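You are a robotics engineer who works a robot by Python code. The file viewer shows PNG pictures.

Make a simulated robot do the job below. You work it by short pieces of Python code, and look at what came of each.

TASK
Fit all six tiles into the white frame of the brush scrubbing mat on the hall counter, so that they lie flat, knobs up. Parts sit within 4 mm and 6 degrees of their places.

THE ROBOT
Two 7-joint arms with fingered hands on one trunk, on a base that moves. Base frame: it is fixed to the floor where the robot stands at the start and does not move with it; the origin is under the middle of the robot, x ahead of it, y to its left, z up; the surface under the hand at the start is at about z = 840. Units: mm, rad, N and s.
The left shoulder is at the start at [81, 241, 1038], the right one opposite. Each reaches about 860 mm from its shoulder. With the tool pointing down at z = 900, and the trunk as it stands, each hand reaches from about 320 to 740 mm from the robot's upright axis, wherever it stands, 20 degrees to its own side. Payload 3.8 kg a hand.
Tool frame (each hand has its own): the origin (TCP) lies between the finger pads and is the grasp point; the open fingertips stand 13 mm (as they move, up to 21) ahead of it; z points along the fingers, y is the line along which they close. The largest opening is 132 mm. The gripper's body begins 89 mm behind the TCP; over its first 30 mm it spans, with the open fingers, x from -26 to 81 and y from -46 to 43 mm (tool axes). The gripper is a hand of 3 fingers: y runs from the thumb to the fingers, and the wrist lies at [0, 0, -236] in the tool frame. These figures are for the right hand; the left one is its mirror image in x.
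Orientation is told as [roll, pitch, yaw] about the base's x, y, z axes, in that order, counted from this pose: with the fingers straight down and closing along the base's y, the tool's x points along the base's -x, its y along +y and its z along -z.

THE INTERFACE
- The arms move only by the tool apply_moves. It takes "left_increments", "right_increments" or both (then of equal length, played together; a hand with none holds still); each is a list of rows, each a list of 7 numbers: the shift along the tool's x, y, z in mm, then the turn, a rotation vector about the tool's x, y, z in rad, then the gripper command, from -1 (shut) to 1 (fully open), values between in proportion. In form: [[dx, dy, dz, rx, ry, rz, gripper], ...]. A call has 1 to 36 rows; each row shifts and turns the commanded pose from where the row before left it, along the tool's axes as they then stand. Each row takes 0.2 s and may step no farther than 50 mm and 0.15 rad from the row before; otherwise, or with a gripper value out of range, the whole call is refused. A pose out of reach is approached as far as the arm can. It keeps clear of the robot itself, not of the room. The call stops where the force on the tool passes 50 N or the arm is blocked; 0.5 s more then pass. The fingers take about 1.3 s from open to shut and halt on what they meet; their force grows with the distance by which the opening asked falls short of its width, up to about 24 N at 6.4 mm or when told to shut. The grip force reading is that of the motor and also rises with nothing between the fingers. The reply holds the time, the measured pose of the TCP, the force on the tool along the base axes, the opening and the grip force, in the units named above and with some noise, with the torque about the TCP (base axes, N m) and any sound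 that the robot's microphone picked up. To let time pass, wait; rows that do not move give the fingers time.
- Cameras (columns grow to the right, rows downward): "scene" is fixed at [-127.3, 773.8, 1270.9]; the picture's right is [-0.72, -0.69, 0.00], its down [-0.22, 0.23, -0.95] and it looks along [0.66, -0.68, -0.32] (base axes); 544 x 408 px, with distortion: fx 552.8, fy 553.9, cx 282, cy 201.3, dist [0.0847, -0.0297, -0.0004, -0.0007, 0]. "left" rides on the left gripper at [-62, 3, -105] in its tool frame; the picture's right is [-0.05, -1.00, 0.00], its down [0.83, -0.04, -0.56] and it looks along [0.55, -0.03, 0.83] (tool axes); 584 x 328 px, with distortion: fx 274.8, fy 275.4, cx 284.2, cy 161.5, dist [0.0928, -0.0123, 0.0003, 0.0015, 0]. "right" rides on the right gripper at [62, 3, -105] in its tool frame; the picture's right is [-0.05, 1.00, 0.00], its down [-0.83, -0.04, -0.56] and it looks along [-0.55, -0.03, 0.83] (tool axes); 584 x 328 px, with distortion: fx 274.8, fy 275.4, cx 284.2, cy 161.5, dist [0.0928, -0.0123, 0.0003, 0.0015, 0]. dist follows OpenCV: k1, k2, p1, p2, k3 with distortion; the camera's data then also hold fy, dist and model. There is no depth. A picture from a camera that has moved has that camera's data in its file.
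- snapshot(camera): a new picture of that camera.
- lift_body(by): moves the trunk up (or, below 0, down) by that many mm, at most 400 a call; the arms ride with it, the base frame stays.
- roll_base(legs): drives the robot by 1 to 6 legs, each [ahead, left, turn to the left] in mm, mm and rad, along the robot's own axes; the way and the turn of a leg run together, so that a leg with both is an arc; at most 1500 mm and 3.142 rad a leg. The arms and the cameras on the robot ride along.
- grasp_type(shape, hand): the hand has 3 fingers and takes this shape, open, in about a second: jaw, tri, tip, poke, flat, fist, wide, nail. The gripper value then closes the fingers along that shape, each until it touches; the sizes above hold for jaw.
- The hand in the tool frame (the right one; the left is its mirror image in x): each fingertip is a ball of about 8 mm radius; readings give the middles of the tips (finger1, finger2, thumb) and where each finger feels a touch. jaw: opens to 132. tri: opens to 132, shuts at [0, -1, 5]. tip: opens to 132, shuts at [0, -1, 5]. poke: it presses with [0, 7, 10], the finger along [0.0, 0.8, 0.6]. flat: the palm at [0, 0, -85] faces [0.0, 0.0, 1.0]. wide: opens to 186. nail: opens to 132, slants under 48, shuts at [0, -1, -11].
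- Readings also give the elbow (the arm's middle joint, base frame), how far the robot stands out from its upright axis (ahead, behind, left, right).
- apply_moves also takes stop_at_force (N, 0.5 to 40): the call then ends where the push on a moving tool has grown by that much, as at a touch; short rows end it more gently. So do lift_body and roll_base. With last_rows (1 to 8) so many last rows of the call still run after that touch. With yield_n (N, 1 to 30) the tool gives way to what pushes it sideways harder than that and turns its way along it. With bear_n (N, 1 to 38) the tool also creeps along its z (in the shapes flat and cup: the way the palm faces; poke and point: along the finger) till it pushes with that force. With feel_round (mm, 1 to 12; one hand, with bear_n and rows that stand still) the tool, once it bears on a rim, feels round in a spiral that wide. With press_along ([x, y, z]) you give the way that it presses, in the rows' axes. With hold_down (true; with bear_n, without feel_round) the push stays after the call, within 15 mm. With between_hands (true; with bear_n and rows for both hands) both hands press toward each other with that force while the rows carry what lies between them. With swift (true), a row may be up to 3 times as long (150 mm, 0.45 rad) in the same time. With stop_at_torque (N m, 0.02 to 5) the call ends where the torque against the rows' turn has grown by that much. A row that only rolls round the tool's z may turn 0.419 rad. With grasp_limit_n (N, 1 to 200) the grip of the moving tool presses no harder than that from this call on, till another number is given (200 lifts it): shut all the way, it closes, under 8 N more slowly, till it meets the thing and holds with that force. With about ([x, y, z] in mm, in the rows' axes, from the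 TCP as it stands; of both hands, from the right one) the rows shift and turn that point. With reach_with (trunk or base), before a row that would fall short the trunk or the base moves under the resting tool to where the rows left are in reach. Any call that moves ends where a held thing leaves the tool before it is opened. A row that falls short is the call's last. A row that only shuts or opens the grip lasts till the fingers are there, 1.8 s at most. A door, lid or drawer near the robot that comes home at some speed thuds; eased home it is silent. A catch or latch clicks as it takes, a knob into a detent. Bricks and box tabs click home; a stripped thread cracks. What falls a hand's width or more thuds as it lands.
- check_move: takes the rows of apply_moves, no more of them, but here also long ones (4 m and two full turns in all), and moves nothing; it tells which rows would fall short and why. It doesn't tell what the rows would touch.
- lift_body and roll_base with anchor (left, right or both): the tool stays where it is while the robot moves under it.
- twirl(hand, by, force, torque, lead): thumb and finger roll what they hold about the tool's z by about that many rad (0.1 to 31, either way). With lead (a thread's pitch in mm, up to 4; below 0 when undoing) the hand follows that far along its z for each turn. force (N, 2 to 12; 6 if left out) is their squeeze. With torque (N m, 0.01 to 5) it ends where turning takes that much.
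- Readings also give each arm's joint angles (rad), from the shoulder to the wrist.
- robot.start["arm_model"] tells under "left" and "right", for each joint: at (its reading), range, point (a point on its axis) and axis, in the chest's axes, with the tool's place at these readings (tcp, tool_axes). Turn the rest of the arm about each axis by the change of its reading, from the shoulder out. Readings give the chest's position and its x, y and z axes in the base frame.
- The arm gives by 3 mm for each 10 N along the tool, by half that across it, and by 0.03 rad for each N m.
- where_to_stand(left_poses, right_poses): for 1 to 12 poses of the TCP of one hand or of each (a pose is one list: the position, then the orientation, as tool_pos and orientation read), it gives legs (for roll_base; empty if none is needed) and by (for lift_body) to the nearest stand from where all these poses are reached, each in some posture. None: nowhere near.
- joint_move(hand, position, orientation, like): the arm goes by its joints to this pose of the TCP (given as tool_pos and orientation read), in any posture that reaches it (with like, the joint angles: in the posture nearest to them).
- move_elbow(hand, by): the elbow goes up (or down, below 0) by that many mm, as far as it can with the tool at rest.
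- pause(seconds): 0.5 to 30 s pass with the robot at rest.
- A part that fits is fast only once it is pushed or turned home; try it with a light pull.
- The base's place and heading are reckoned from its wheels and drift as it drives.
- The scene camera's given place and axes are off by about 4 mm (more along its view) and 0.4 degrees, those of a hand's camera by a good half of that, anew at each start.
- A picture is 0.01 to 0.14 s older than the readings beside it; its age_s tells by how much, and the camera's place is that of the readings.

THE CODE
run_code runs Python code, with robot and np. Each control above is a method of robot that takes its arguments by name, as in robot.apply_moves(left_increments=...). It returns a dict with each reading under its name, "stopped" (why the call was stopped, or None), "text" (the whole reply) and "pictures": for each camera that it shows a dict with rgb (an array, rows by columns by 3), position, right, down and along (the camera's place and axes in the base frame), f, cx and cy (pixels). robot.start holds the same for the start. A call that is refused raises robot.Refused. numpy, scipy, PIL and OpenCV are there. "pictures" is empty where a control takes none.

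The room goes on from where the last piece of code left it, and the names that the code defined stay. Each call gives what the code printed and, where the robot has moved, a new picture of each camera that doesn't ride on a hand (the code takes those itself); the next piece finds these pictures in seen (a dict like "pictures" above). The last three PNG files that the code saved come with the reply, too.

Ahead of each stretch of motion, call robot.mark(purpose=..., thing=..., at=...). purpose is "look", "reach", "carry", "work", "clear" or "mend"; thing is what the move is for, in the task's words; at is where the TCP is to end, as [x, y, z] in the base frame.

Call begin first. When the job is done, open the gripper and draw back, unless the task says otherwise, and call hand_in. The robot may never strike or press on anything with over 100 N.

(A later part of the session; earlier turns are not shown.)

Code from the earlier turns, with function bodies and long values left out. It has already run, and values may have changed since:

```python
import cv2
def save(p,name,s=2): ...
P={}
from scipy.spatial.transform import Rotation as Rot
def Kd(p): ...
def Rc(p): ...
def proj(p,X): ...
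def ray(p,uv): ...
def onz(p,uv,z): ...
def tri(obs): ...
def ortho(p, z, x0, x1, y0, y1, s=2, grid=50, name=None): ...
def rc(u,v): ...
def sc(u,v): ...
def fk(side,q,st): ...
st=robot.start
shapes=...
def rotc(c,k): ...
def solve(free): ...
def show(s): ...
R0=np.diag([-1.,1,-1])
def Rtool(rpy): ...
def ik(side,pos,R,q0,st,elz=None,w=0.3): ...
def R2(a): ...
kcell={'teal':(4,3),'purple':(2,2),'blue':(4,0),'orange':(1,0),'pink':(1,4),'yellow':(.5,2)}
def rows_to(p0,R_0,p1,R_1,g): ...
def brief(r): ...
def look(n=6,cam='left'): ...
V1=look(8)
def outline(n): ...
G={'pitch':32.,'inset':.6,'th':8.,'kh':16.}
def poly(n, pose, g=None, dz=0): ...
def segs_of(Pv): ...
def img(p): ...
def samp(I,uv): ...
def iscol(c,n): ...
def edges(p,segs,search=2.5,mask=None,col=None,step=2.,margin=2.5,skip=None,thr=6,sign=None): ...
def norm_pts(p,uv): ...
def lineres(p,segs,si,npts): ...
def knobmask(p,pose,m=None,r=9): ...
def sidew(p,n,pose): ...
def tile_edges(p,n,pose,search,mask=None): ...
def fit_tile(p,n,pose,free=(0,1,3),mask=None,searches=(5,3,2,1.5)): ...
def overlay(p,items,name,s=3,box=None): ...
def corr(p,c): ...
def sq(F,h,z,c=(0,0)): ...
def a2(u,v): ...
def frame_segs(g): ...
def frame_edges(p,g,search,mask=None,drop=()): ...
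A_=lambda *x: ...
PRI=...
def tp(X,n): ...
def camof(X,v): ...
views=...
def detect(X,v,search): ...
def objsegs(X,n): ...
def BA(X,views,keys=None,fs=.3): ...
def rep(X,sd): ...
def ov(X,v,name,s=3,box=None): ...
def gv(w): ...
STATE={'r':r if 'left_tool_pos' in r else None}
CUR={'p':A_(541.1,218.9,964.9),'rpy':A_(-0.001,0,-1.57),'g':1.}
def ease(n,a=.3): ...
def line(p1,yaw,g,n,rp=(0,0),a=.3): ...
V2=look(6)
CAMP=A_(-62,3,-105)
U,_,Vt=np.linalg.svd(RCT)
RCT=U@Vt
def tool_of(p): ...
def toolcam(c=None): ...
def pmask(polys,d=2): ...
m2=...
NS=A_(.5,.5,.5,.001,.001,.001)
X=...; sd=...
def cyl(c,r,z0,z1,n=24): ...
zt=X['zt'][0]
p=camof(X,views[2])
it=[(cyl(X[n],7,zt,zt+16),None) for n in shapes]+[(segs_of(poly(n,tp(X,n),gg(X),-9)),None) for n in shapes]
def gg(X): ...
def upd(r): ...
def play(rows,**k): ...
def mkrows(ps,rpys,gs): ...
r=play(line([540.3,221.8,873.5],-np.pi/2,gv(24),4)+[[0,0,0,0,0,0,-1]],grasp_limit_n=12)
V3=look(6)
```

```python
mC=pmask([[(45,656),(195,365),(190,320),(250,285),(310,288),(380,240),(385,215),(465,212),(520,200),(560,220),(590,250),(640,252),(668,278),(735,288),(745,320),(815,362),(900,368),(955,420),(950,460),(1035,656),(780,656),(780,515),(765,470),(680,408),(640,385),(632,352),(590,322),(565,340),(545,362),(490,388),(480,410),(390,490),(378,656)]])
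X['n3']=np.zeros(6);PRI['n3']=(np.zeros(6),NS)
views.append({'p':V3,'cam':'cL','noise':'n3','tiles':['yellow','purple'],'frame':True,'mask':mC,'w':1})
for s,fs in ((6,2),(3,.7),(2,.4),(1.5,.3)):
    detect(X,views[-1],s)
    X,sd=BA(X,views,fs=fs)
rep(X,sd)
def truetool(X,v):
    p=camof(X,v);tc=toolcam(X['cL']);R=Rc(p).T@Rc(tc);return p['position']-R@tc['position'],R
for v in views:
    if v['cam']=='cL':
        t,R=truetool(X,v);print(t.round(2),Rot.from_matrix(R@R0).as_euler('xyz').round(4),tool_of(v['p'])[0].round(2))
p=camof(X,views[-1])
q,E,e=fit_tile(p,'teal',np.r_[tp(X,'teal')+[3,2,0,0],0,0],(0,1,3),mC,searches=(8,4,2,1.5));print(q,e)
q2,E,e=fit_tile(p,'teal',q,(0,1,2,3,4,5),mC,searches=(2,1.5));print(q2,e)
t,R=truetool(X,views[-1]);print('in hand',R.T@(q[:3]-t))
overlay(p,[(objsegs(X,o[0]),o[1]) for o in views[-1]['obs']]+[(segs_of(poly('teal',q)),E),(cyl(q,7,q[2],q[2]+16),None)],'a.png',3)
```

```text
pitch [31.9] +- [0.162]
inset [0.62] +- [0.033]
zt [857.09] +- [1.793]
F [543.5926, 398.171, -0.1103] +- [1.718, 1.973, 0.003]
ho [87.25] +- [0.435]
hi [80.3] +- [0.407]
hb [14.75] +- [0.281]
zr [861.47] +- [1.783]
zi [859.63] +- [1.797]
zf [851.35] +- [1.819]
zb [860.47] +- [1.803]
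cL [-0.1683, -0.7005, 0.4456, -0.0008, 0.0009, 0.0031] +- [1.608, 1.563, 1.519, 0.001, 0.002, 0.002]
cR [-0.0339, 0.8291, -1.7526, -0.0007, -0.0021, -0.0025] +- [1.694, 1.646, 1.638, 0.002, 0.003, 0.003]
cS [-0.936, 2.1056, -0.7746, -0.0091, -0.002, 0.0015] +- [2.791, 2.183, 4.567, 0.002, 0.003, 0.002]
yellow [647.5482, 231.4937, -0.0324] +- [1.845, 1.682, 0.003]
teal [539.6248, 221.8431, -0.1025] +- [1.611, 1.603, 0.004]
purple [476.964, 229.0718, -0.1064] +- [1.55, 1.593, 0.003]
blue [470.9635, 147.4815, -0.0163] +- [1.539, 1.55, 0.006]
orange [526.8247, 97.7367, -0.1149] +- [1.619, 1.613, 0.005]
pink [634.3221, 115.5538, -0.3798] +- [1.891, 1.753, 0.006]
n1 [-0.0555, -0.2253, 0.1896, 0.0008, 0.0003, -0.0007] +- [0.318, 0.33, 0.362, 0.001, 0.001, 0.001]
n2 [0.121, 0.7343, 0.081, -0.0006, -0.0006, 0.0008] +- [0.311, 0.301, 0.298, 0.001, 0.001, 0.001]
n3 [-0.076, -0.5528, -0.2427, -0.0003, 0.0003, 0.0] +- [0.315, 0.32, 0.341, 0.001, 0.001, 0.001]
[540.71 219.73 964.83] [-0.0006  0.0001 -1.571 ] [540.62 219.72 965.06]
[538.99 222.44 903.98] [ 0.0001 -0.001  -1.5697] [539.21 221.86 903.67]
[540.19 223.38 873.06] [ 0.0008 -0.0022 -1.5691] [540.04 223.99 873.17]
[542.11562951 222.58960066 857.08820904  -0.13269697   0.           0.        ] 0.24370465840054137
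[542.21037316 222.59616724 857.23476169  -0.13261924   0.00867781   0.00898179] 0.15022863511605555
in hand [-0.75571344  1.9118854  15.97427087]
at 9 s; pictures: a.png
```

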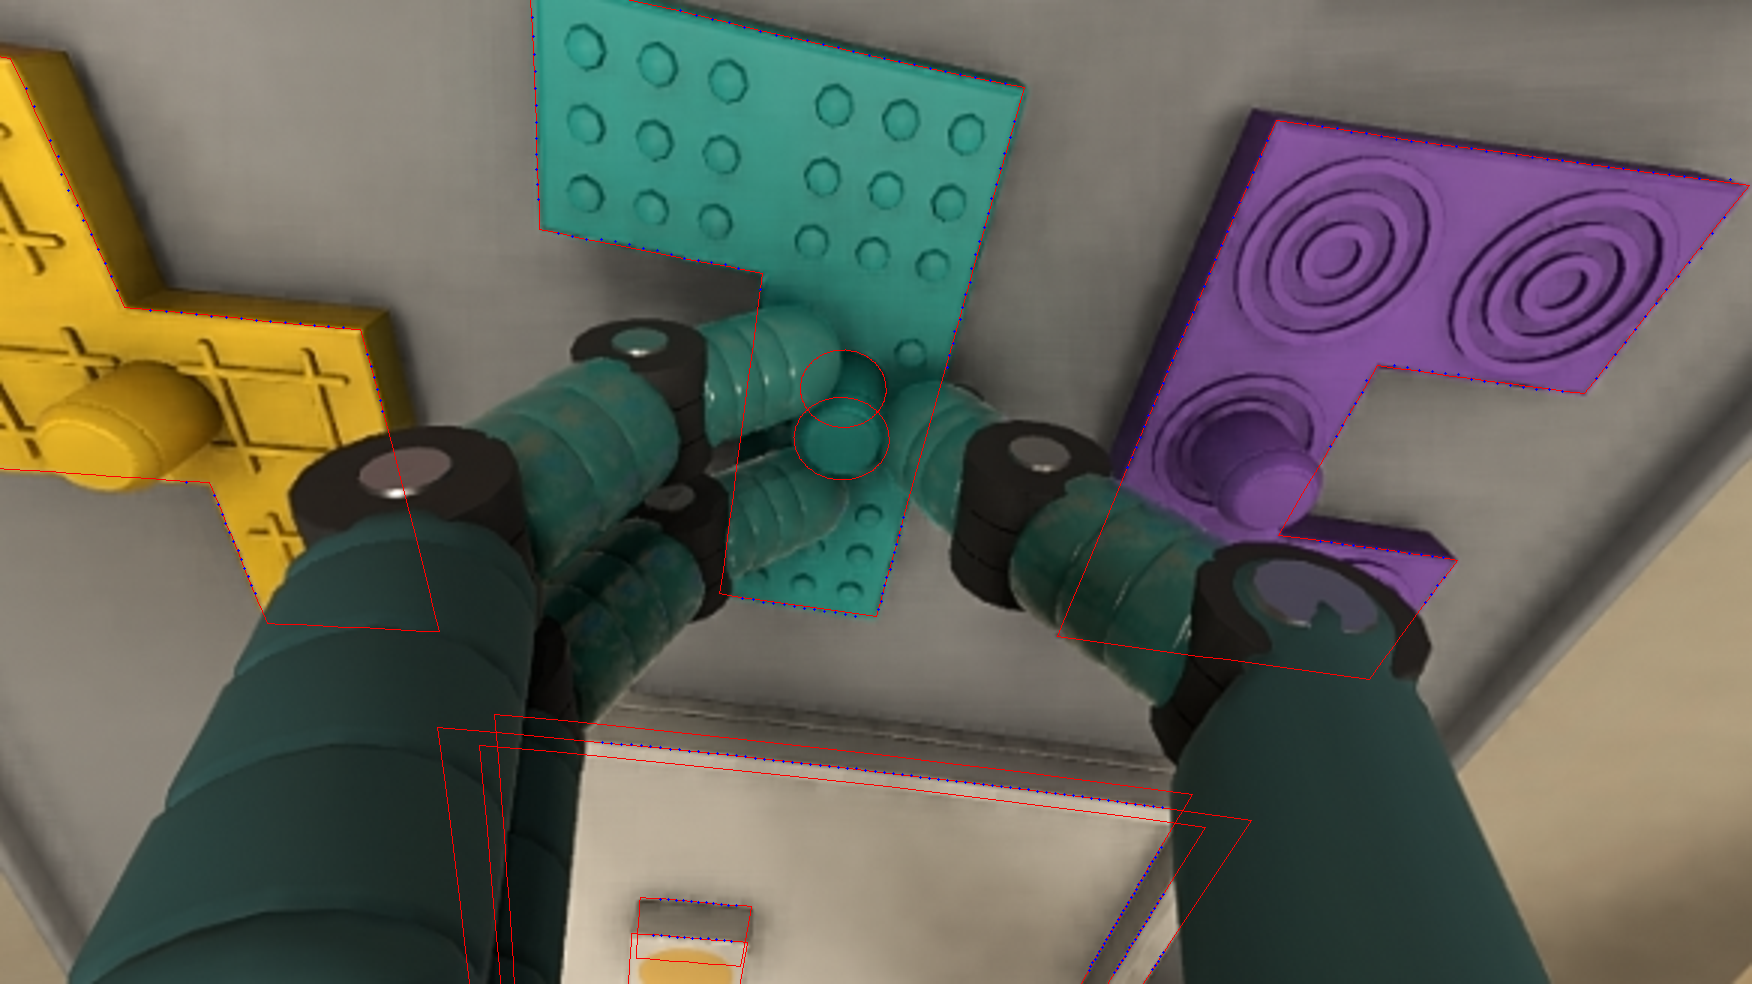

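```python
def ss(t): t=np.clip(t,0,1);return t*t*(3-2*t)
def arc(p1,yaw1,ztop,g,nup=4,ndn=4,lead=2,tail=2,nmin=6,vmax=38.,gfun=None):
    p0=CUR['p'];o0=CUR['rpy'];p1=A_(*p1);dy=yaw1-o0[2];D=np.linalg.norm((p1-p0)[:2])
    m=nmin
    while True:
        e=ease(m,min(.4,3.5/m));mx=np.diff(np.r_[0,e]).max()
        if mx*abs(dy)<=.147 and mx*D<=vmax: break
        m+=1
    n=lead+m+tail;s=np.r_[np.zeros(lead),e,np.ones(tail)];k=np.arange(1,n+1)
    z=p0[2]+(ztop-p0[2])*ss(k/nup)+(p1[2]-ztop)*ss((k-(n-ndn))/ndn)
    ps=[A_(*(p0+(p1-p0)*s[i])[:2],z[i]) for i in range(n)]
    os_=[o0+(A_(0,0,yaw1)-o0)*s[i] for i in range(n)]
    return mkrows(ps,os_,[g if gfun is None else gfun(i,n) for i in range(n)])
rotk={'orange':1,'yellow':0,'pink':-1,'purple':2,'blue':-1,'teal':2}
def goal(n,off=(0,0)):
    F=X['F'];xy=F[:2]+R2(F[2])@((A_(*kcell[n])-2)*X['pitch'][0]+off)
    return A_(xy[0],xy[1],X['zf'][0]+9,F[2]+rotk[n]*np.pi/2)
def wrap(a): return (a+np.pi)%(2*np.pi)-np.pi
def yaw_of(R): return Rot.from_matrix(R@R0).as_euler('xyz')[2]
inh=R.T@(q[:3]-t);dyaw=q[3]-yaw_of(R)
gl=goal('teal',(0,-1.2));yaw1=wrap(gl[3]-dyaw)
tgt=gl[:3]-Rtool([0,0,yaw1])@inh+[0,0,14.5]
print(gl,yaw1,tgt)
CUR['p']=t.copy();CUR['rpy']=A_(0,0,yaw_of(R))
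rows=arc(tgt,yaw1,915,-1,nup=4,ndn=5,lead=3,tail=2)
print(len(rows),robot.check_move(left_increments=rows)['text'])
robot.mark(purpose='carry',thing='teal tile',at=[float(x) for x in tgt-[0,0,14.5]])
r=play(rows)
V4=look(6);print(tool_of(V4)[0]);save(V4,'l.png',2)
```

```text
[610.38578173 421.66242734 860.3451855    3.03129618] 1.5948503140178447 [612.31529022 420.95291654 890.81945637]
30 every row is in reach
left fingertips at the last pose, as now bent (base frame): [[600.0, 432.0, 886.0], [603.0, 408.0, 886.0], [623.0, 420.0, 887.0]]
{'t': 15.5, 'stopped': None, 'left_tool_pos': [612.9, 421.3, 889.8], 'left_orientation': [-0.002, 0.001, 1.588], 'left_wrist_force': [0.3, -0.5, -0.5], 'left_wrist_torque': [0.02, 0.01, -0.02], 'left_width': 4.1, 'left_finger_force': 8.9, 'left_fingertips': [[-12.0, 10.8, 4.6], [12.1, 9.2, 4.9], [0.1, -10.3, 3.5]], 'left_joint angles': [1.979, 1.36, -1.389, 0.918, -1.405, 1.628, 0.035], 'left_elbow': [313.6, 396.6, 1104.1]}
[612.9962471  420.95799847 890.21836311]
at 16 s; pictures: scene, l.png
```

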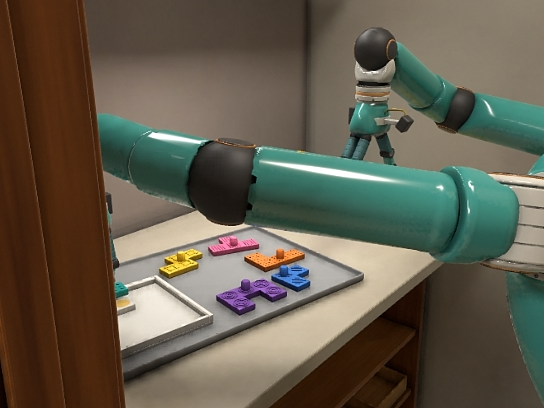

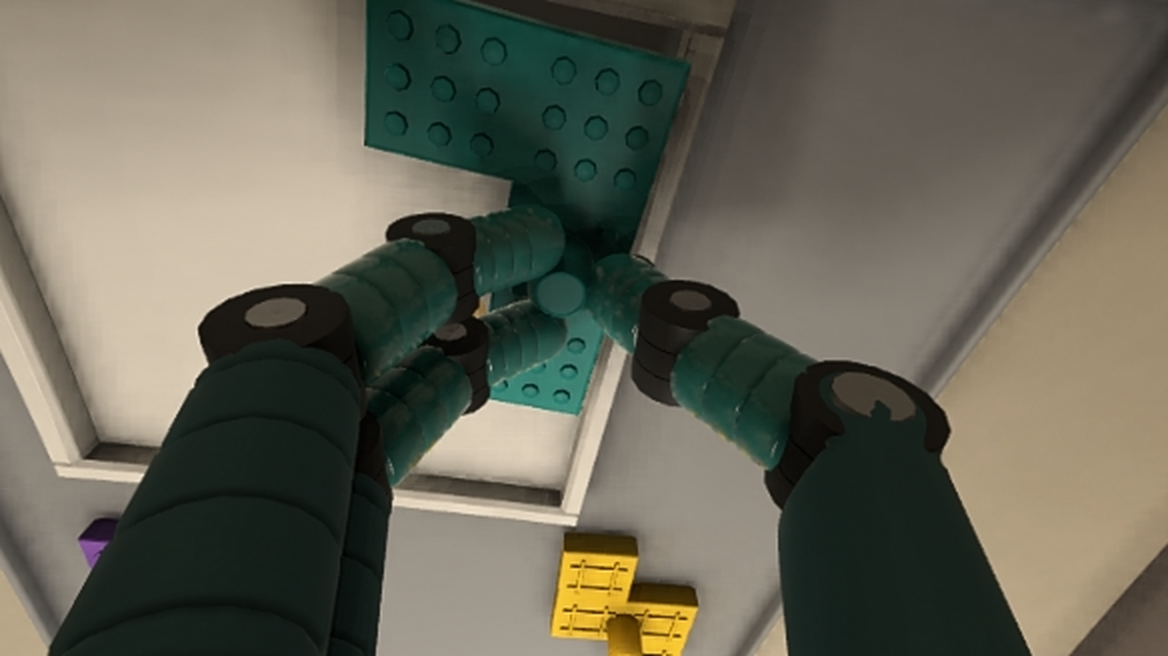

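```python
def tilemask(p,n,pose,m,d=3,knob=True):
    k=np.zeros_like(m);T=poly(n,pose);B=poly(n,pose,dz=-9)
    def dens(Q): return np.concatenate([A+np.linspace(0,1,6)[:-1,None]*(B_-A) for A,B_ in segs_of(Q)])
    for Q in [T,B]+[np.array([T[i],T[(i+1)%len(T)],B[(i+1)%len(T)],B[i]]) for i in range(len(T))]:
        uv=proj(p,dens(Q));uv=uv[(uv>-5e3).all(1)]
        if len(uv)>2: cv2.fillPoly(k,[uv.round().astype(np.int32)],1)
    if knob: k=knobmask(p,pose,k)
    return m|cv2.dilate(k,np.ones((2*d+1,2*d+1),np.uint8))
def held_fit(p,n,q0,m,searches=(9,5,3,2),tilt=True):
    q,E,e=fit_tile(p,n,np.r_[q0[:4],0,0],(0,1,3),m,searches=searches)
    q2,E2,e2=fit_tile(p,n,q,(0,1,2,3,4,5) if tilt else (0,1,2,3),m,searches=(2.5,1.5))
    return q,e,q2,e2,E2
X['n4']=np.zeros(6);PRI['n4']=(np.zeros(6),NS)
v={'p':V4,'cam':'cL','noise':'n4','tiles':['yellow'],'frame':True,'mask':mC,'w':1}
t,R=truetool(X,v);p=camof(X,v)
q,e,q2,e2,E=held_fit(p,'teal',np.r_[t+R@inh,yaw_of(R)+dyaw],mC);print(q,e,q2,e2)
v['mask']=tilemask(p,'teal',q2,mC);views.append(v)
for s,fs in ((5,2),(3,.7),(2,.4),(1.5,.3)):
    detect(X,views[-1],s)
    X,sd=BA(X,views,fs=fs)
rep(X,sd)
t,R=truetool(X,v);p=camof(X,v)
q,e,q2,e2,E=held_fit(p,'teal',q2,mC);print(q,e,q2,e2,R.T@(q2[:3]-t),goal('teal'))
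overlay(p,[(objsegs(X,o[0]),o[1]) for o in v['obs']]+[(segs_of(poly('teal',q2)),E),(cyl(q2,7,q2[2],q2[2]+16),None)],'a.png',3)
```

```text
[611.4668931  421.63373236 874.23616429   2.98577779   0.           0.        ] 0.2715002117590233 [611.35450459 421.5710079  874.44688987   2.9844008   -0.02513576   0.00363475] 0.09773399277426084
pitch [31.96] +- [0.133]
inset [0.62] +- [0.033]
zt [856.64] +- [1.702]
F [545.04, 398.7489, -0.1109] +- [0.389, 0.463, 0.003]
ho [87.46] +- [0.354]
hi [80.54] +- [0.332]
hb [14.75] +- [0.252]
zr [860.92] +- [1.695]
zi [859.0] +- [1.702]
zf [850.75] +- [1.717]
zb [859.9] +- [1.709]
cL [-1.4622, -0.7719, 0.4379, -0.001, 0.0012, 0.0028] +- [0.564, 1.063, 1.296, 0.001, 0.002, 0.002]
cR [-0.1598, 1.582, -1.2911, -0.0004, -0.0018, -0.0027] +- [1.401, 1.363, 1.513, 0.002, 0.003, 0.003]
cS [-1.9446, 2.2302, -2.0379, -0.0093, -0.0021, 0.0016] +- [2.594, 2.104, 3.675, 0.002, 0.003, 0.002]
yellow [649.1007, 231.5632, -0.0324] +- [0.496, 0.517, 0.003]
teal [540.9689, 221.9985, -0.103] +- [0.431, 0.51, 0.003]
purple [478.1765, 229.225, -0.107] +- [0.554, 0.533, 0.003]
blue [472.1329, 147.484, -0.0166] +- [0.691, 0.808, 0.006]
orange [528.1082, 97.6276, -0.1153] +- [0.719, 0.989, 0.005]
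pink [635.8655, 115.4435, -0.38] +- [0.818, 1.072, 0.006]
n1 [-0.0627, -0.2151, 0.172, 0.0009, 0.0003, -0.0008] +- [0.317, 0.315, 0.331, 0.001, 0.001, 0.001]
n2 [0.1163, 0.6656, 0.1659, -0.0006, -0.0005, 0.0006] +- [0.311, 0.29, 0.272, 0.001, 0.001, 0.001]
n3 [-0.0835, -0.6402, -0.1011, -0.0004, 0.0004, -0.0002] +- [0.314, 0.3, 0.299, 0.001, 0.001, 0.001]
n4 [-0.0612, 0.1413, -0.2093, 0.0, -0.0, 0.0006] +- [0.495, 0.445, 0.365, 0.001, 0.001, 0.001]
[610.05666003 421.52595622 874.44688987   2.98426871   0.           0.        ] 0.3944282549570004 [609.94761614 421.44074925 874.42840322   2.98451118  -0.02503629   0.00247563] 0.10015366213746775 [-0.54573988  3.02559677 16.03194662] [612.11050683 423.43747586 859.74710255   3.03065163]
at 16 s; pictures: a.png
```

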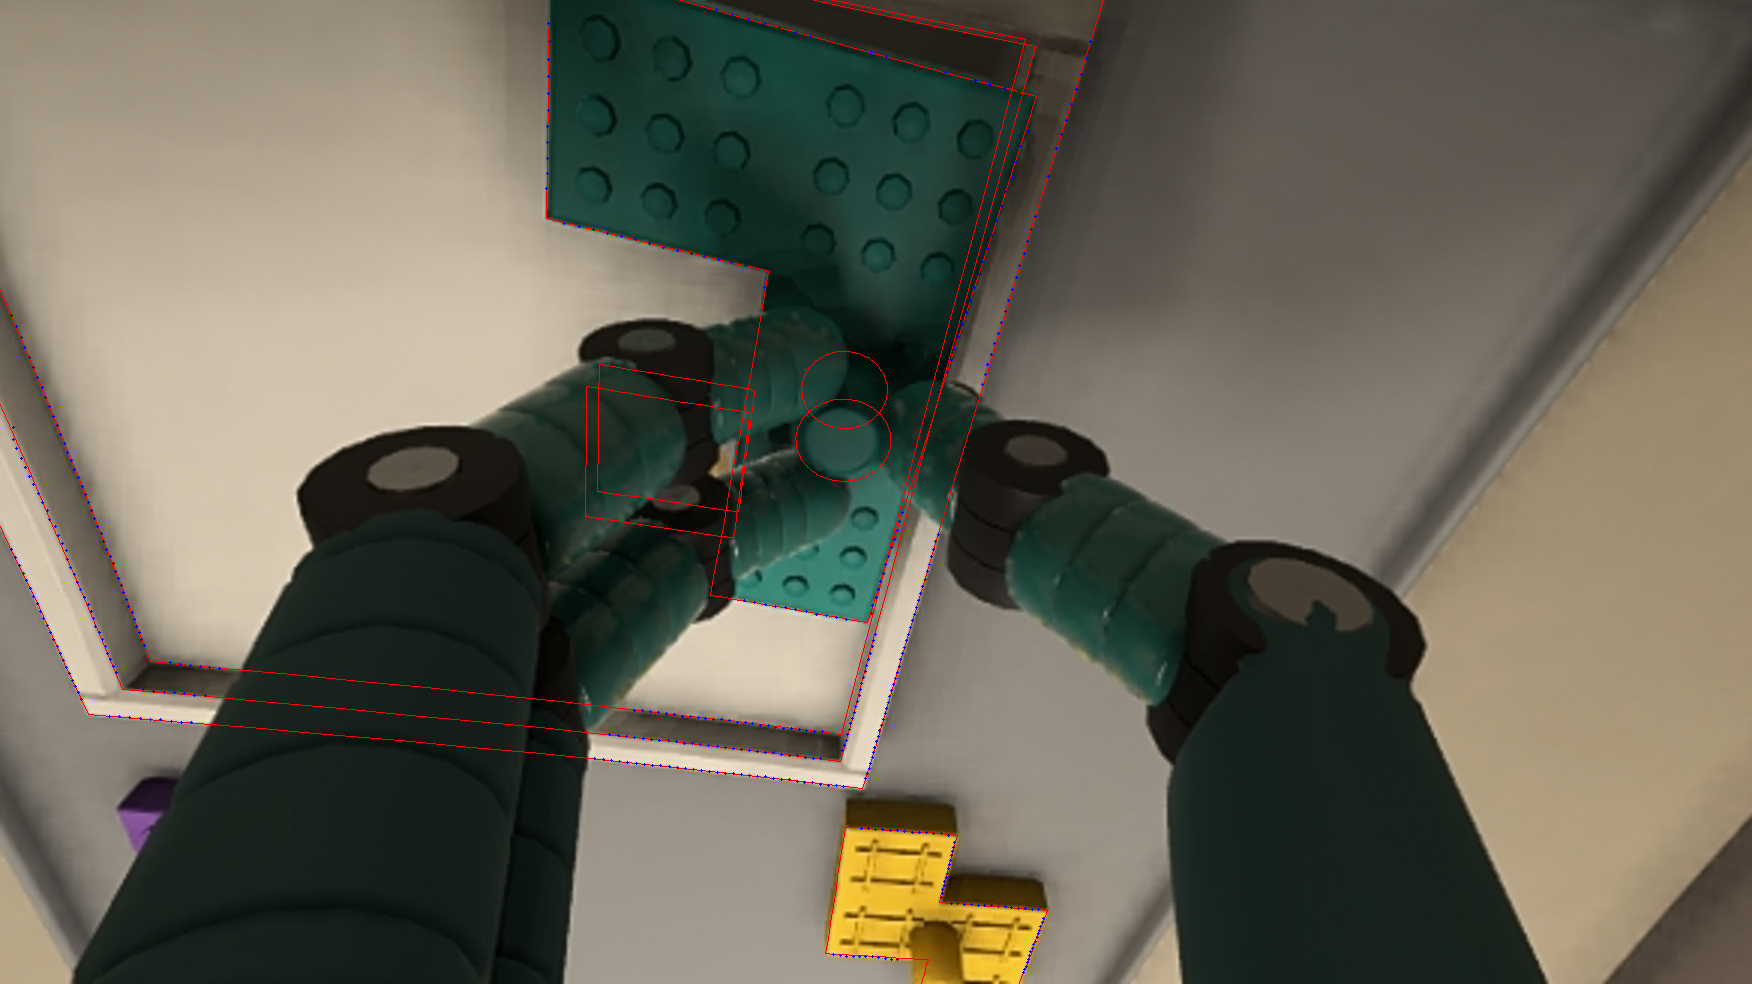

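```python
def correction(q,gl,t,R,dz):
    # tool shift and yaw that bring the held tile's knob to gl (xy, yaw)
    dyw=wrap(gl[3]-q[3]);off=q[:2]-t[:2]
    return A_(*(gl[:2]-R2(dyw)@off-t[:2]),dz),dyw
def rel(d,dyw,g,n,a=.3):
    return line(CUR['p']+d,CUR['rpy'][2]+dyw,g,n,rp=CUR['rpy'][:2],a=a)
def quick(n,qprev,tiles=(),placed=None,name='a.png',nimg=6):
    V=look(nimg);k='n%d'%(len(views)+1);X[k]=np.zeros(6);PRI[k]=(np.zeros(6),NS)
    v={'p':V,'cam':'cL','noise':k,'tiles':list(tiles),'frame':True,'mask':mC,'w':1}
    t,R=truetool(X,v);p=camof(X,v)
    q,e,q2,e2,E=held_fit(p,n,np.r_[t+R@HOLD['inh'],yaw_of(R)+HOLD['dyaw']],mC)
    m=tilemask(p,n,q2,mC)
    for o in (placed or []):
        pass
    v['mask']=m
    for s,fs in ((5,2),(3,.7),(2,.4),(1.5,.3)):
        detect(X,v,s);Y,sd=BA(X,[v],[k],fs=fs);X[k]=Y[k]
    views.append(v)
    t,R=truetool(X,v);p=camof(X,v)
    q,e,q2,e2,E=held_fit(p,n,q2,mC,searches=(4,2))
    HOLD['inh']=R.T@(q2[:3]-t);HOLD['dyaw']=q2[3]-yaw_of(R)
    gl=goal(n);d=R2(-X['F'][2])@(q2[:2]-gl[:2])
    print('noise',X[k].round(4),'tool',t.round(2),round(yaw_of(R),4));print('tile',q2.round(4),round(e2,3),len(E),'in hand',HOLD['inh'].round(2),round(wrap(HOLD['dyaw']),4))
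    print('error in frame axes',d.round(2),'dz',round(q2[2]-gl[2],2),'yaw deg',round(np.degrees(wrap(q2[3]-gl[3])),2))
    overlay(p,[(objsegs(X,o[0]),o[1]) for o in v['obs']]+[(segs_of(poly(n,q2)),E)],name,2)
    return q2,t,R
HOLD={'inh':R.T@(q2[:3]-t),'dyaw':q2[3]-yaw_of(R)}
CUR['p']=t.copy();CUR['rpy']=A_(0,0,yaw_of(R))
d,dyw=correction(q2,goal('teal',(0,-1.0)),t,R,-2);print(d,dyw,t)
r=play(rel(d,dyw,-1,2))
q2,t,R=quick('teal',q2,['yellow'])
```

```text
[ 2.07170437  1.14108817 -2.        ] 0.04614044927037009 [612.93282531 420.94850379 890.46965007]
{'t': 16.3, 'stopped': None, 'left_tool_pos': [614.3, 421.7, 889.4], 'left_orientation': [-0.001, 0.002, 1.636], 'left_wrist_force': [-0.5, -0.9, 0.4], 'left_wrist_torque': [-0.04, 0.0, 0.01], 'left_width': 4.0, 'left_finger_force': 8.1, 'left_fingertips': [[-12.0, 10.8, 4.6], [12.1, 9.2, 4.9], [0.1, -10.3, 3.5]], 'left_joint angles': [1.976, 1.353, -1.391, 0.906, -1.405, 1.627, 0.075], 'left_elbow': [316.3, 393.4, 1104.4]}
noise [ 0.6688  0.1861  1.2734 -0.0004 -0.0005 -0.0001] tool [614.05 421.98 889.06] 1.6363
tile [611.0445 422.3539 873.046    3.0331  -0.0243  -0.003 ] 0.081 75 in hand [-0.57  3.05 16.  ] 1.3968
error in frame axes [-0.94 -1.19] dz 13.3 yaw deg 0.14
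at 16 s; pictures: scene, a.png
```

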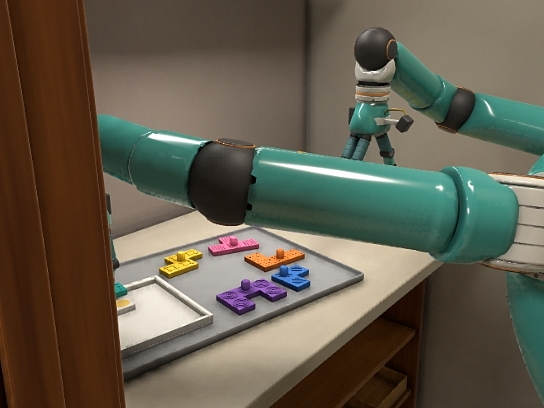

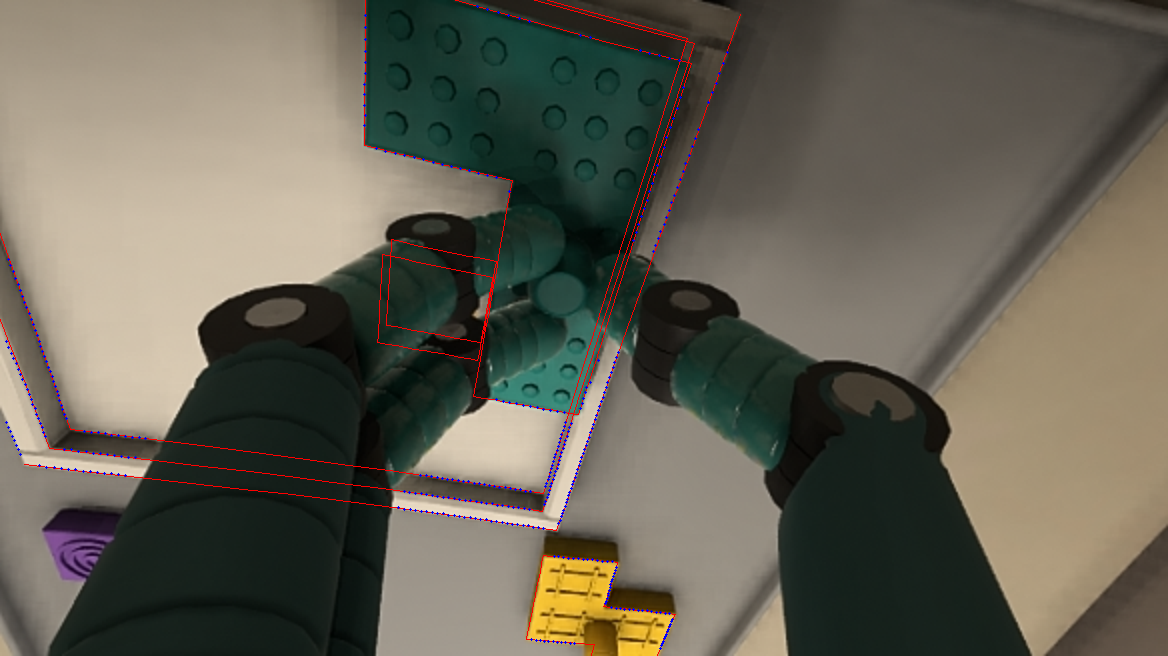

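```python
def insert(q2,n,off_in,off_end,g=-1,press=.3,force=5,step=2.):
    F=X['F'];gl=goal(n);H=q2[2]-gl[2]+press
    d1=goal(n,off_in)[:2]-q2[:2];d2=goal(n,off_end)[:2]-q2[:2];dyw=wrap(gl[3]-q2[3])
    m=int(np.ceil(H/step))+1;dz=H*ease(m,.25)
    ps=[];os_=[]
    for i in range(m):
        a=min(1,(i+1)/1.);b=ss((dz[i]-(H-6))/5.5)
        ps.append(CUR['p']+np.r_[d1*a+(d2-d1)*b,-dz[i]]);os_.append(CUR['rpy']+[0,0,dyw*a])
    return play(mkrows(ps,os_,[g]*m),stop_at_force=force)
r=insert(q2,'teal',(-.1,-1.0),(.5,.5))
q2,t,R=quick('teal',q2,['yellow'])
```

```text
{'t': 18.4, 'stopped': None, 'left_tool_pos': [616.4, 421.2, 876.3], 'left_orientation': [-0.005, 0.002, 1.635], 'left_wrist_force': [0.6, -0.3, 2.4], 'left_wrist_torque': [-0.03, 0.02, 0.03], 'left_width': 4.3, 'left_finger_force': 12.3, 'left_fingertips': [[-12.2, 10.5, 4.6], [11.8, 7.3, 4.8], [0.1, -10.3, 3.5]], 'left_joint angles': [1.953, 1.346, -1.389, 0.901, -1.403, 1.6, 0.07], 'left_elbow': [319.3, 394.0, 1100.1]}
noise [ 0.9385 -0.0402 -0.0504 -0.0001 -0.0005 -0.0004] tool [616.19 422.03 877.11] 1.6354
tile [613.1107 422.5754 861.115    3.0364  -0.0147   0.0173] 0.121 88 in hand [-0.76  3.14 15.97] 1.4011
error in frame axes [ 1.09 -0.75] dz 1.37 yaw deg 0.33
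at 18 s; pictures: scene, a.png
```

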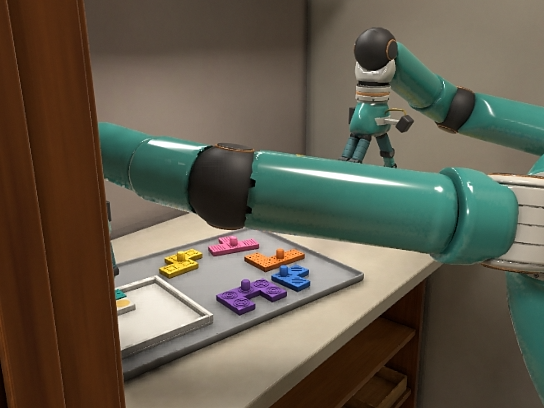

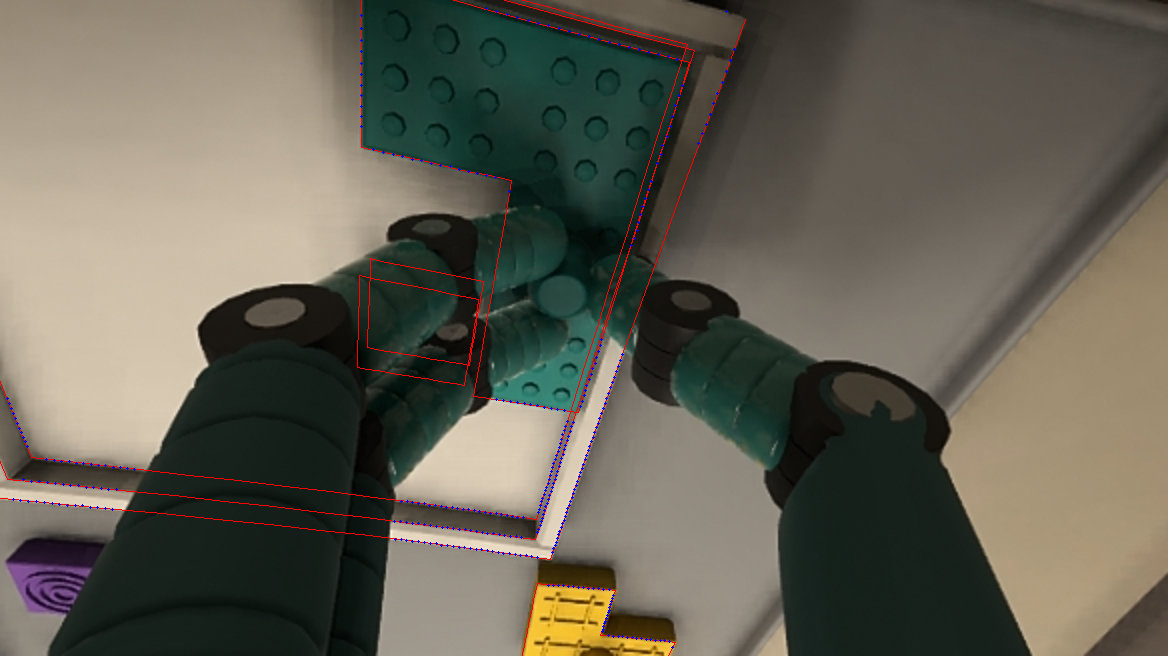

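```python
def fdir(a,b,z=0): return np.r_[R2(X['F'][2])@A_(a,b),z]
r=play(rel(fdir(-.2,1.7,-.2),0,-1,2)+[[0,0,0,0,0,0,gv(22)]])
robot.mark(purpose='clear',thing='teal tile',at=[float(x) for x in CUR['p']+[0,0,30]])
mO=pmask([[(20,656),(135,380),(130,310),(200,285),(265,285),(330,240),(335,212),(415,210),(480,198),(540,205),(545,255),(500,290),(535,300),(545,340),(480,385),(465,410),(378,490),(368,656)],
 [(798,656),(800,515),(780,470),(710,410),(670,385),(665,350),(625,315),(625,268),(660,250),(715,255),(745,283),(815,300),(825,330),(895,378),(1000,385),(1055,450),(1085,656)]])
PL={}
def check(names,tiles=(),m=None,name='a.png',add=True):
    V=look(6);k='n%d'%(len(views)+1);X[k]=np.zeros(6);PRI[k]=(np.zeros(6),NS);m=mO if m is None else m
    v={'p':V,'cam':'cL','noise':k,'tiles':list(tiles),'frame':True,'mask':m,'w':1};p=camof(X,v)
    for n in names: v['mask']=tilemask(p,n,PL.get(n,goal(n)),v['mask'],d=2)
    for s,fs in ((5,2),(3,.7),(2,.4),(1.5,.3)):
        detect(X,v,s);Y,sd=BA(X,[v],[k],fs=fs);X[k]=Y[k]
    views.append(v);p=camof(X,v);t,R=truetool(X,v);print('noise',X[k].round(4),'tool',t.round(2),round(yaw_of(R),4))
    it=[(objsegs(X,o[0]),o[1]) for o in v['obs']]
    for n in names:
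        try:
            q,e,q2,e2,E=held_fit(p,n,PL.get(n,goal(n)),m,searches=(4,2.5,1.5));gl=goal(n)
            print(n,'flat fit',(R2(-X['F'][2])@(q[:2]-gl[:2])).round(2),round(np.degrees(wrap(q[3]-gl[3])),2),round(e,2),'| free',(R2(-X['F'][2])@(q2[:2]-gl[:2])).round(2),'dz',round(q2[2]-gl[2],2),q2[4:].round(3),round(e2,2),len(E))
            it.append((segs_of(poly(n,q)),E));LAST[n]=q[:4]
        except Exception as ex: print(n,'no fit',ex)
    overlay(p,it,name,2);return t,R
LAST={}
t,R=check(['teal'],['yellow'])
```

```text
{'t': 20.1, 'stopped': None, 'left_tool_pos': [616.4, 424.6, 876.4], 'left_orientation': [-0.001, -0.001, 1.636], 'left_wrist_force': [0.4, 0.3, 0.4], 'left_wrist_torque': [0.0, 0.03, 0.01], 'left_width': 20.8, 'left_finger_force': 0.0, 'left_fingertips': [[-11.9, 18.1, 6.1], [12.0, 18.6, 6.4], [0.2, -20.2, 4.6]], 'left_joint angles': [1.951, 1.342, -1.389, 0.888, -1.405, 1.602, 0.061], 'left_elbow': [316.0, 392.6, 1096.6]}
noise [ 1.0304  0.1357  0.6385 -0.0005 -0.0006  0.0009] tool [616.18 424.74 875.84] 1.6352
teal flat fit [1.   0.71] 0.62 0.45 | free [0.37 0.88] dz 2.03 [ 0.003 -0.056] 0.28 102
at 20 s; pictures: scene, a.png
```

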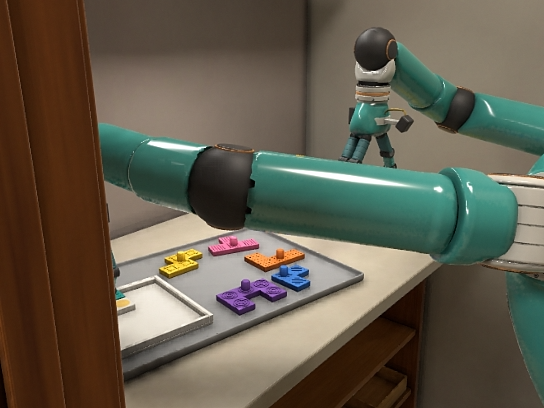

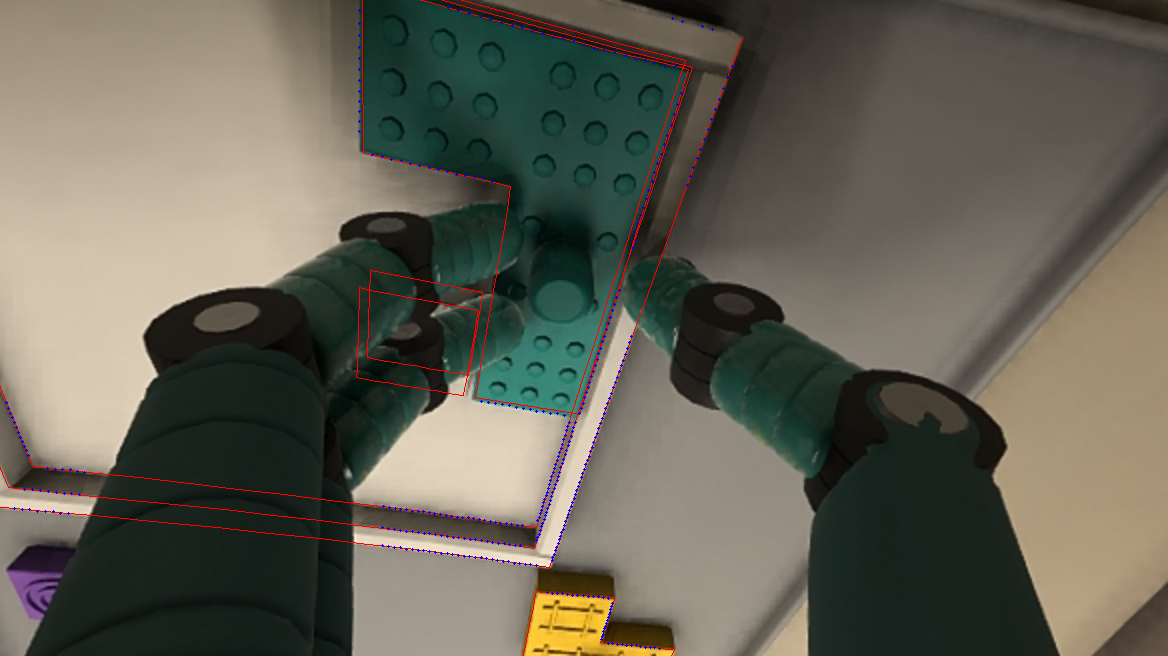

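```python
v=views[-1];p=camof(X,v)
q,E,e=fit_tile(p,'teal',np.r_[LAST['teal'],0,0],(0,1,2,3),mO,searches=(3,2,1.5));print(q,e,goal('teal'))
res=lineres(p,segs_of(poly('teal',q)),E[:,0].astype(int),norm_pts(p,E[:,1:]))
for s in np.unique(E[:,0]): print(s,(E[:,0]==s).sum(),np.median(res[E[:,0]==s]).round(2))
pp=dict(p);pp['rgb']=(255*(p['rgbf']/255)**.6).astype(np.uint8)
overlay(pp,[],'b.png',6,(165,0,385,220))
overlay(pp,[(segs_of(poly('teal',q)),E),(cyl(q,7,q[2],q[2]+16),None)],'a.png',6,(165,0,385,220))
```

```text
[612.91503715 424.11785196 861.12538393   3.03954961   0.           0.        ] 0.2671212040635642 [612.11050683 423.43747586 859.74710255   3.03065163]
0.0 23 -0.14
1.0 12 0.05
2.0 13 -1.27
4.0 13 0.08
5.0 39 0.02
at 20 s; pictures: b.png, a.png
```

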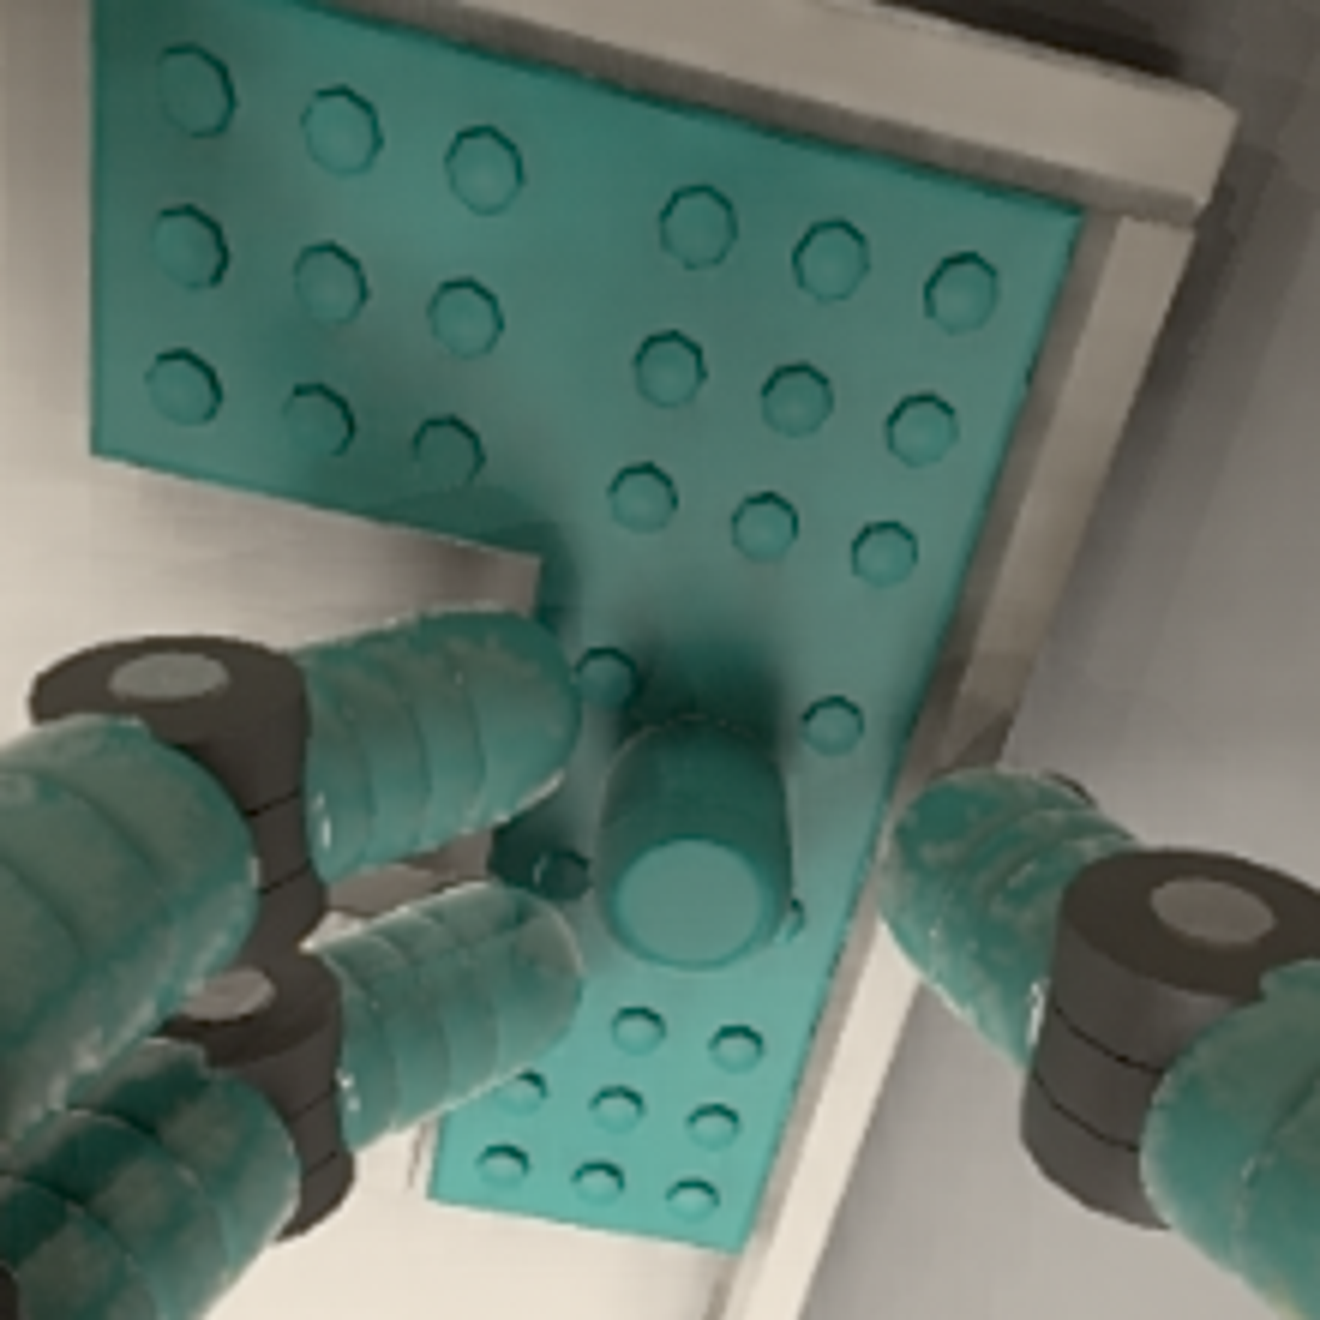

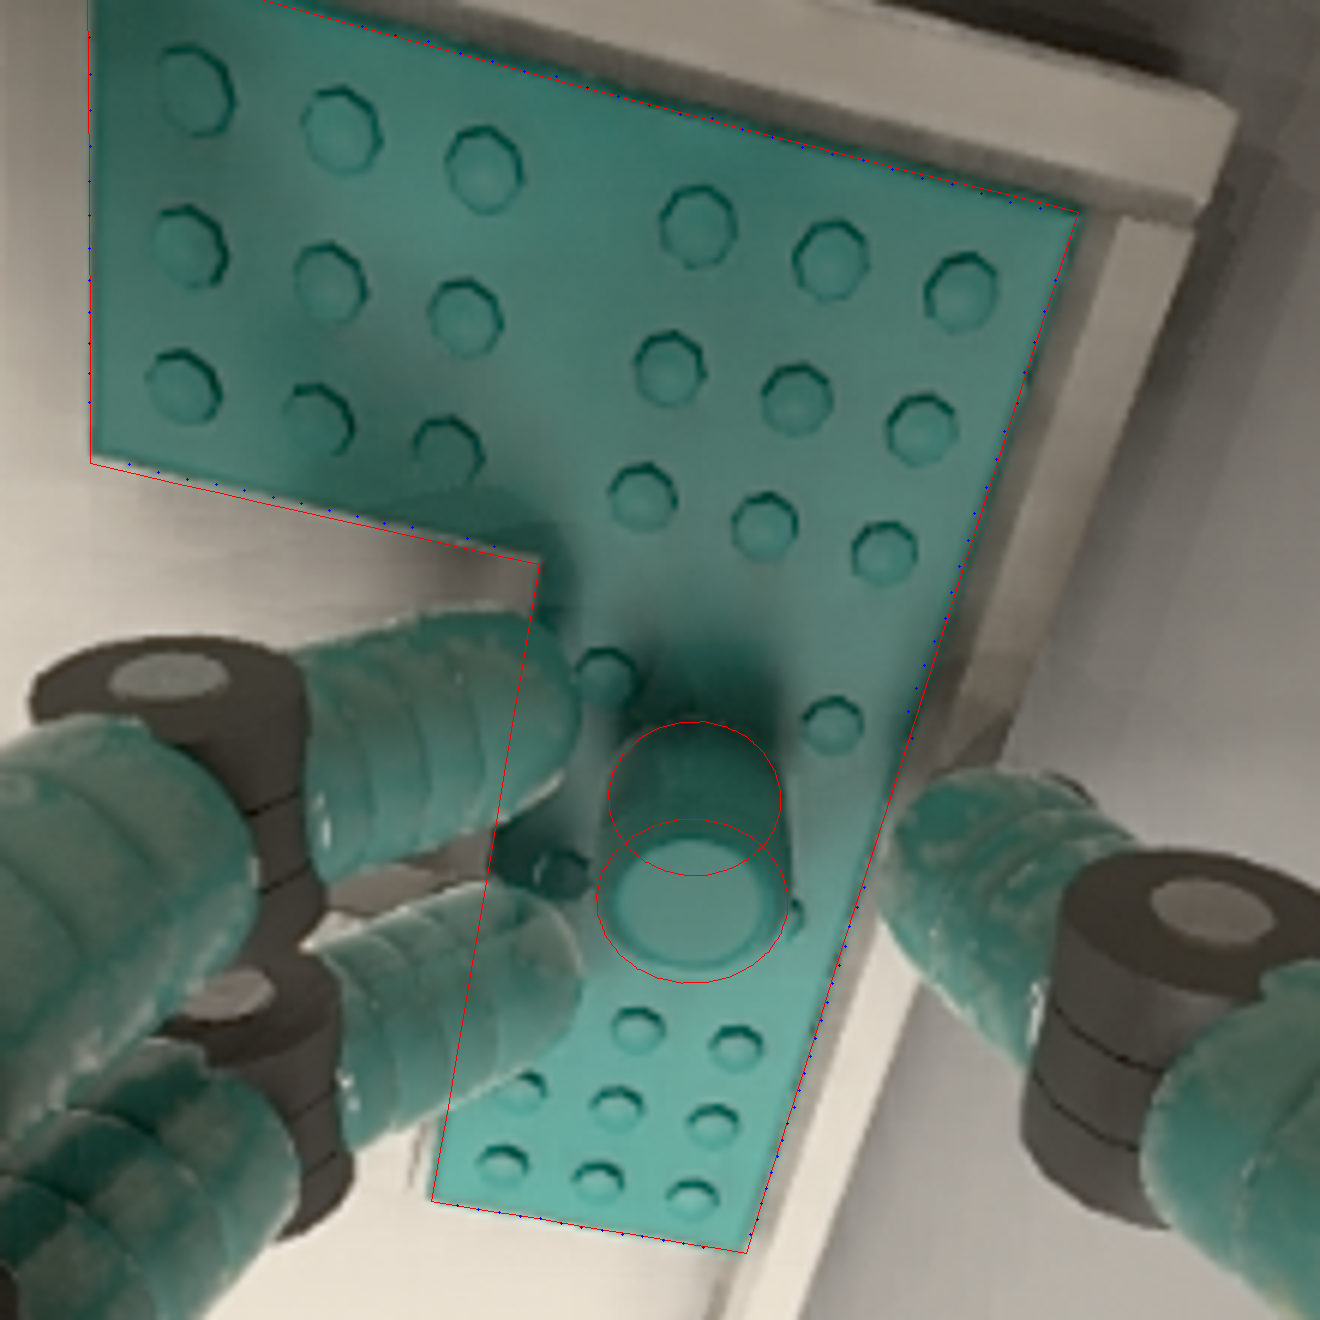

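```python
PL['teal']=A_(612.9,424.1,860.5,3.037)
KN=A_(-.3,2.8,16.3)
def pickpose(n,yaw): return tp(X,n)[:3]-Rtool([0,0,yaw])@KN
def reach(n,yaw,h=19,ztop=908):
    pp=pickpose(n,yaw);rows=arc(pp+[0,0,h],yaw,ztop,gv(22),nup=3,ndn=4,lead=2,tail=1,vmax=42)
    print(len(rows),robot.check_move(left_increments=rows)['text'].split('\n')[0])
    robot.mark(purpose='reach',thing=n+' tile',at=[float(x) for x in pp])
    return play(rows)
def aim(n,others=(),name='a.png'):
    V=look(6);k='n%d'%(len(views)+1);X[k]=np.zeros(6);PRI[k]=(np.zeros(6),NS)
    v={'p':V,'cam':'cL','noise':k,'tiles':[n]+list(others),'frame':False,'mask':mO,'w':1}
    for s,fs in ((6,2),(3,.7),(2,.4),(1.5,.3)):
        detect(X,v,s);Y,sd=BA(X,[v],[k],fs=fs);X[k]=Y[k]
    views.append(v);t,R=truetool(X,v);p=camof(X,v)
    q,E,e=fit_tile(p,n,tp(X,n),(0,1,3),mO,searches=(3,2,1.5))
    print('noise',X[k].round(4),'tool',t.round(2),round(yaw_of(R),4),'cmd',CUR['p'].round(2),CUR['rpy'].round(4));print(n,q.round(3),round(e,2),'model',X[n].round(3),'in tool',(R.T@(q[:3]-t)).round(2))
    ov(X,v,name,2);return q,t,R
CUR['p']=A_(616.2,424.3,875.8);CUR['rpy']=A_(0,0,1.635)
r=reach('blue',np.radians(90))
q,t,R=aim('blue',['orange'])
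```

```text
14 every row is in reach
{'t': 23.3, 'stopped': None, 'left_tool_pos': [474.3, 145.9, 890.5], 'left_orientation': [0.002, -0.001, 1.566], 'left_wrist_force': [0.7, 1.9, -0.6], 'left_wrist_torque': [-0.01, 0.0, -0.03], 'left_width': 20.5, 'left_finger_force': 0.1, 'left_fingertips': [[-12.0, 19.1, 4.4], [12.0, 18.6, 6.4], [0.2, -20.2, 4.6]], 'left_joint angles': [2.07, 1.382, -1.342, 1.995, -1.342, 1.555, 1.08], 'left_elbow': [308.2, 395.6, 1125.2]}
noise [ 2.1655 -0.0087 -0.2405  0.0003 -0.0009 -0.0018] tool [475.29 146.78 890.63] 1.5643 cmd [474.93 147.18 891.94] [0.     0.     1.5708]
blue [471.828 147.299 856.635  -0.018] 0.14 model [472.133 147.484  -0.017] in tool [-0.35  3.55 33.99]
at 23 s; pictures: scene, a.png
```

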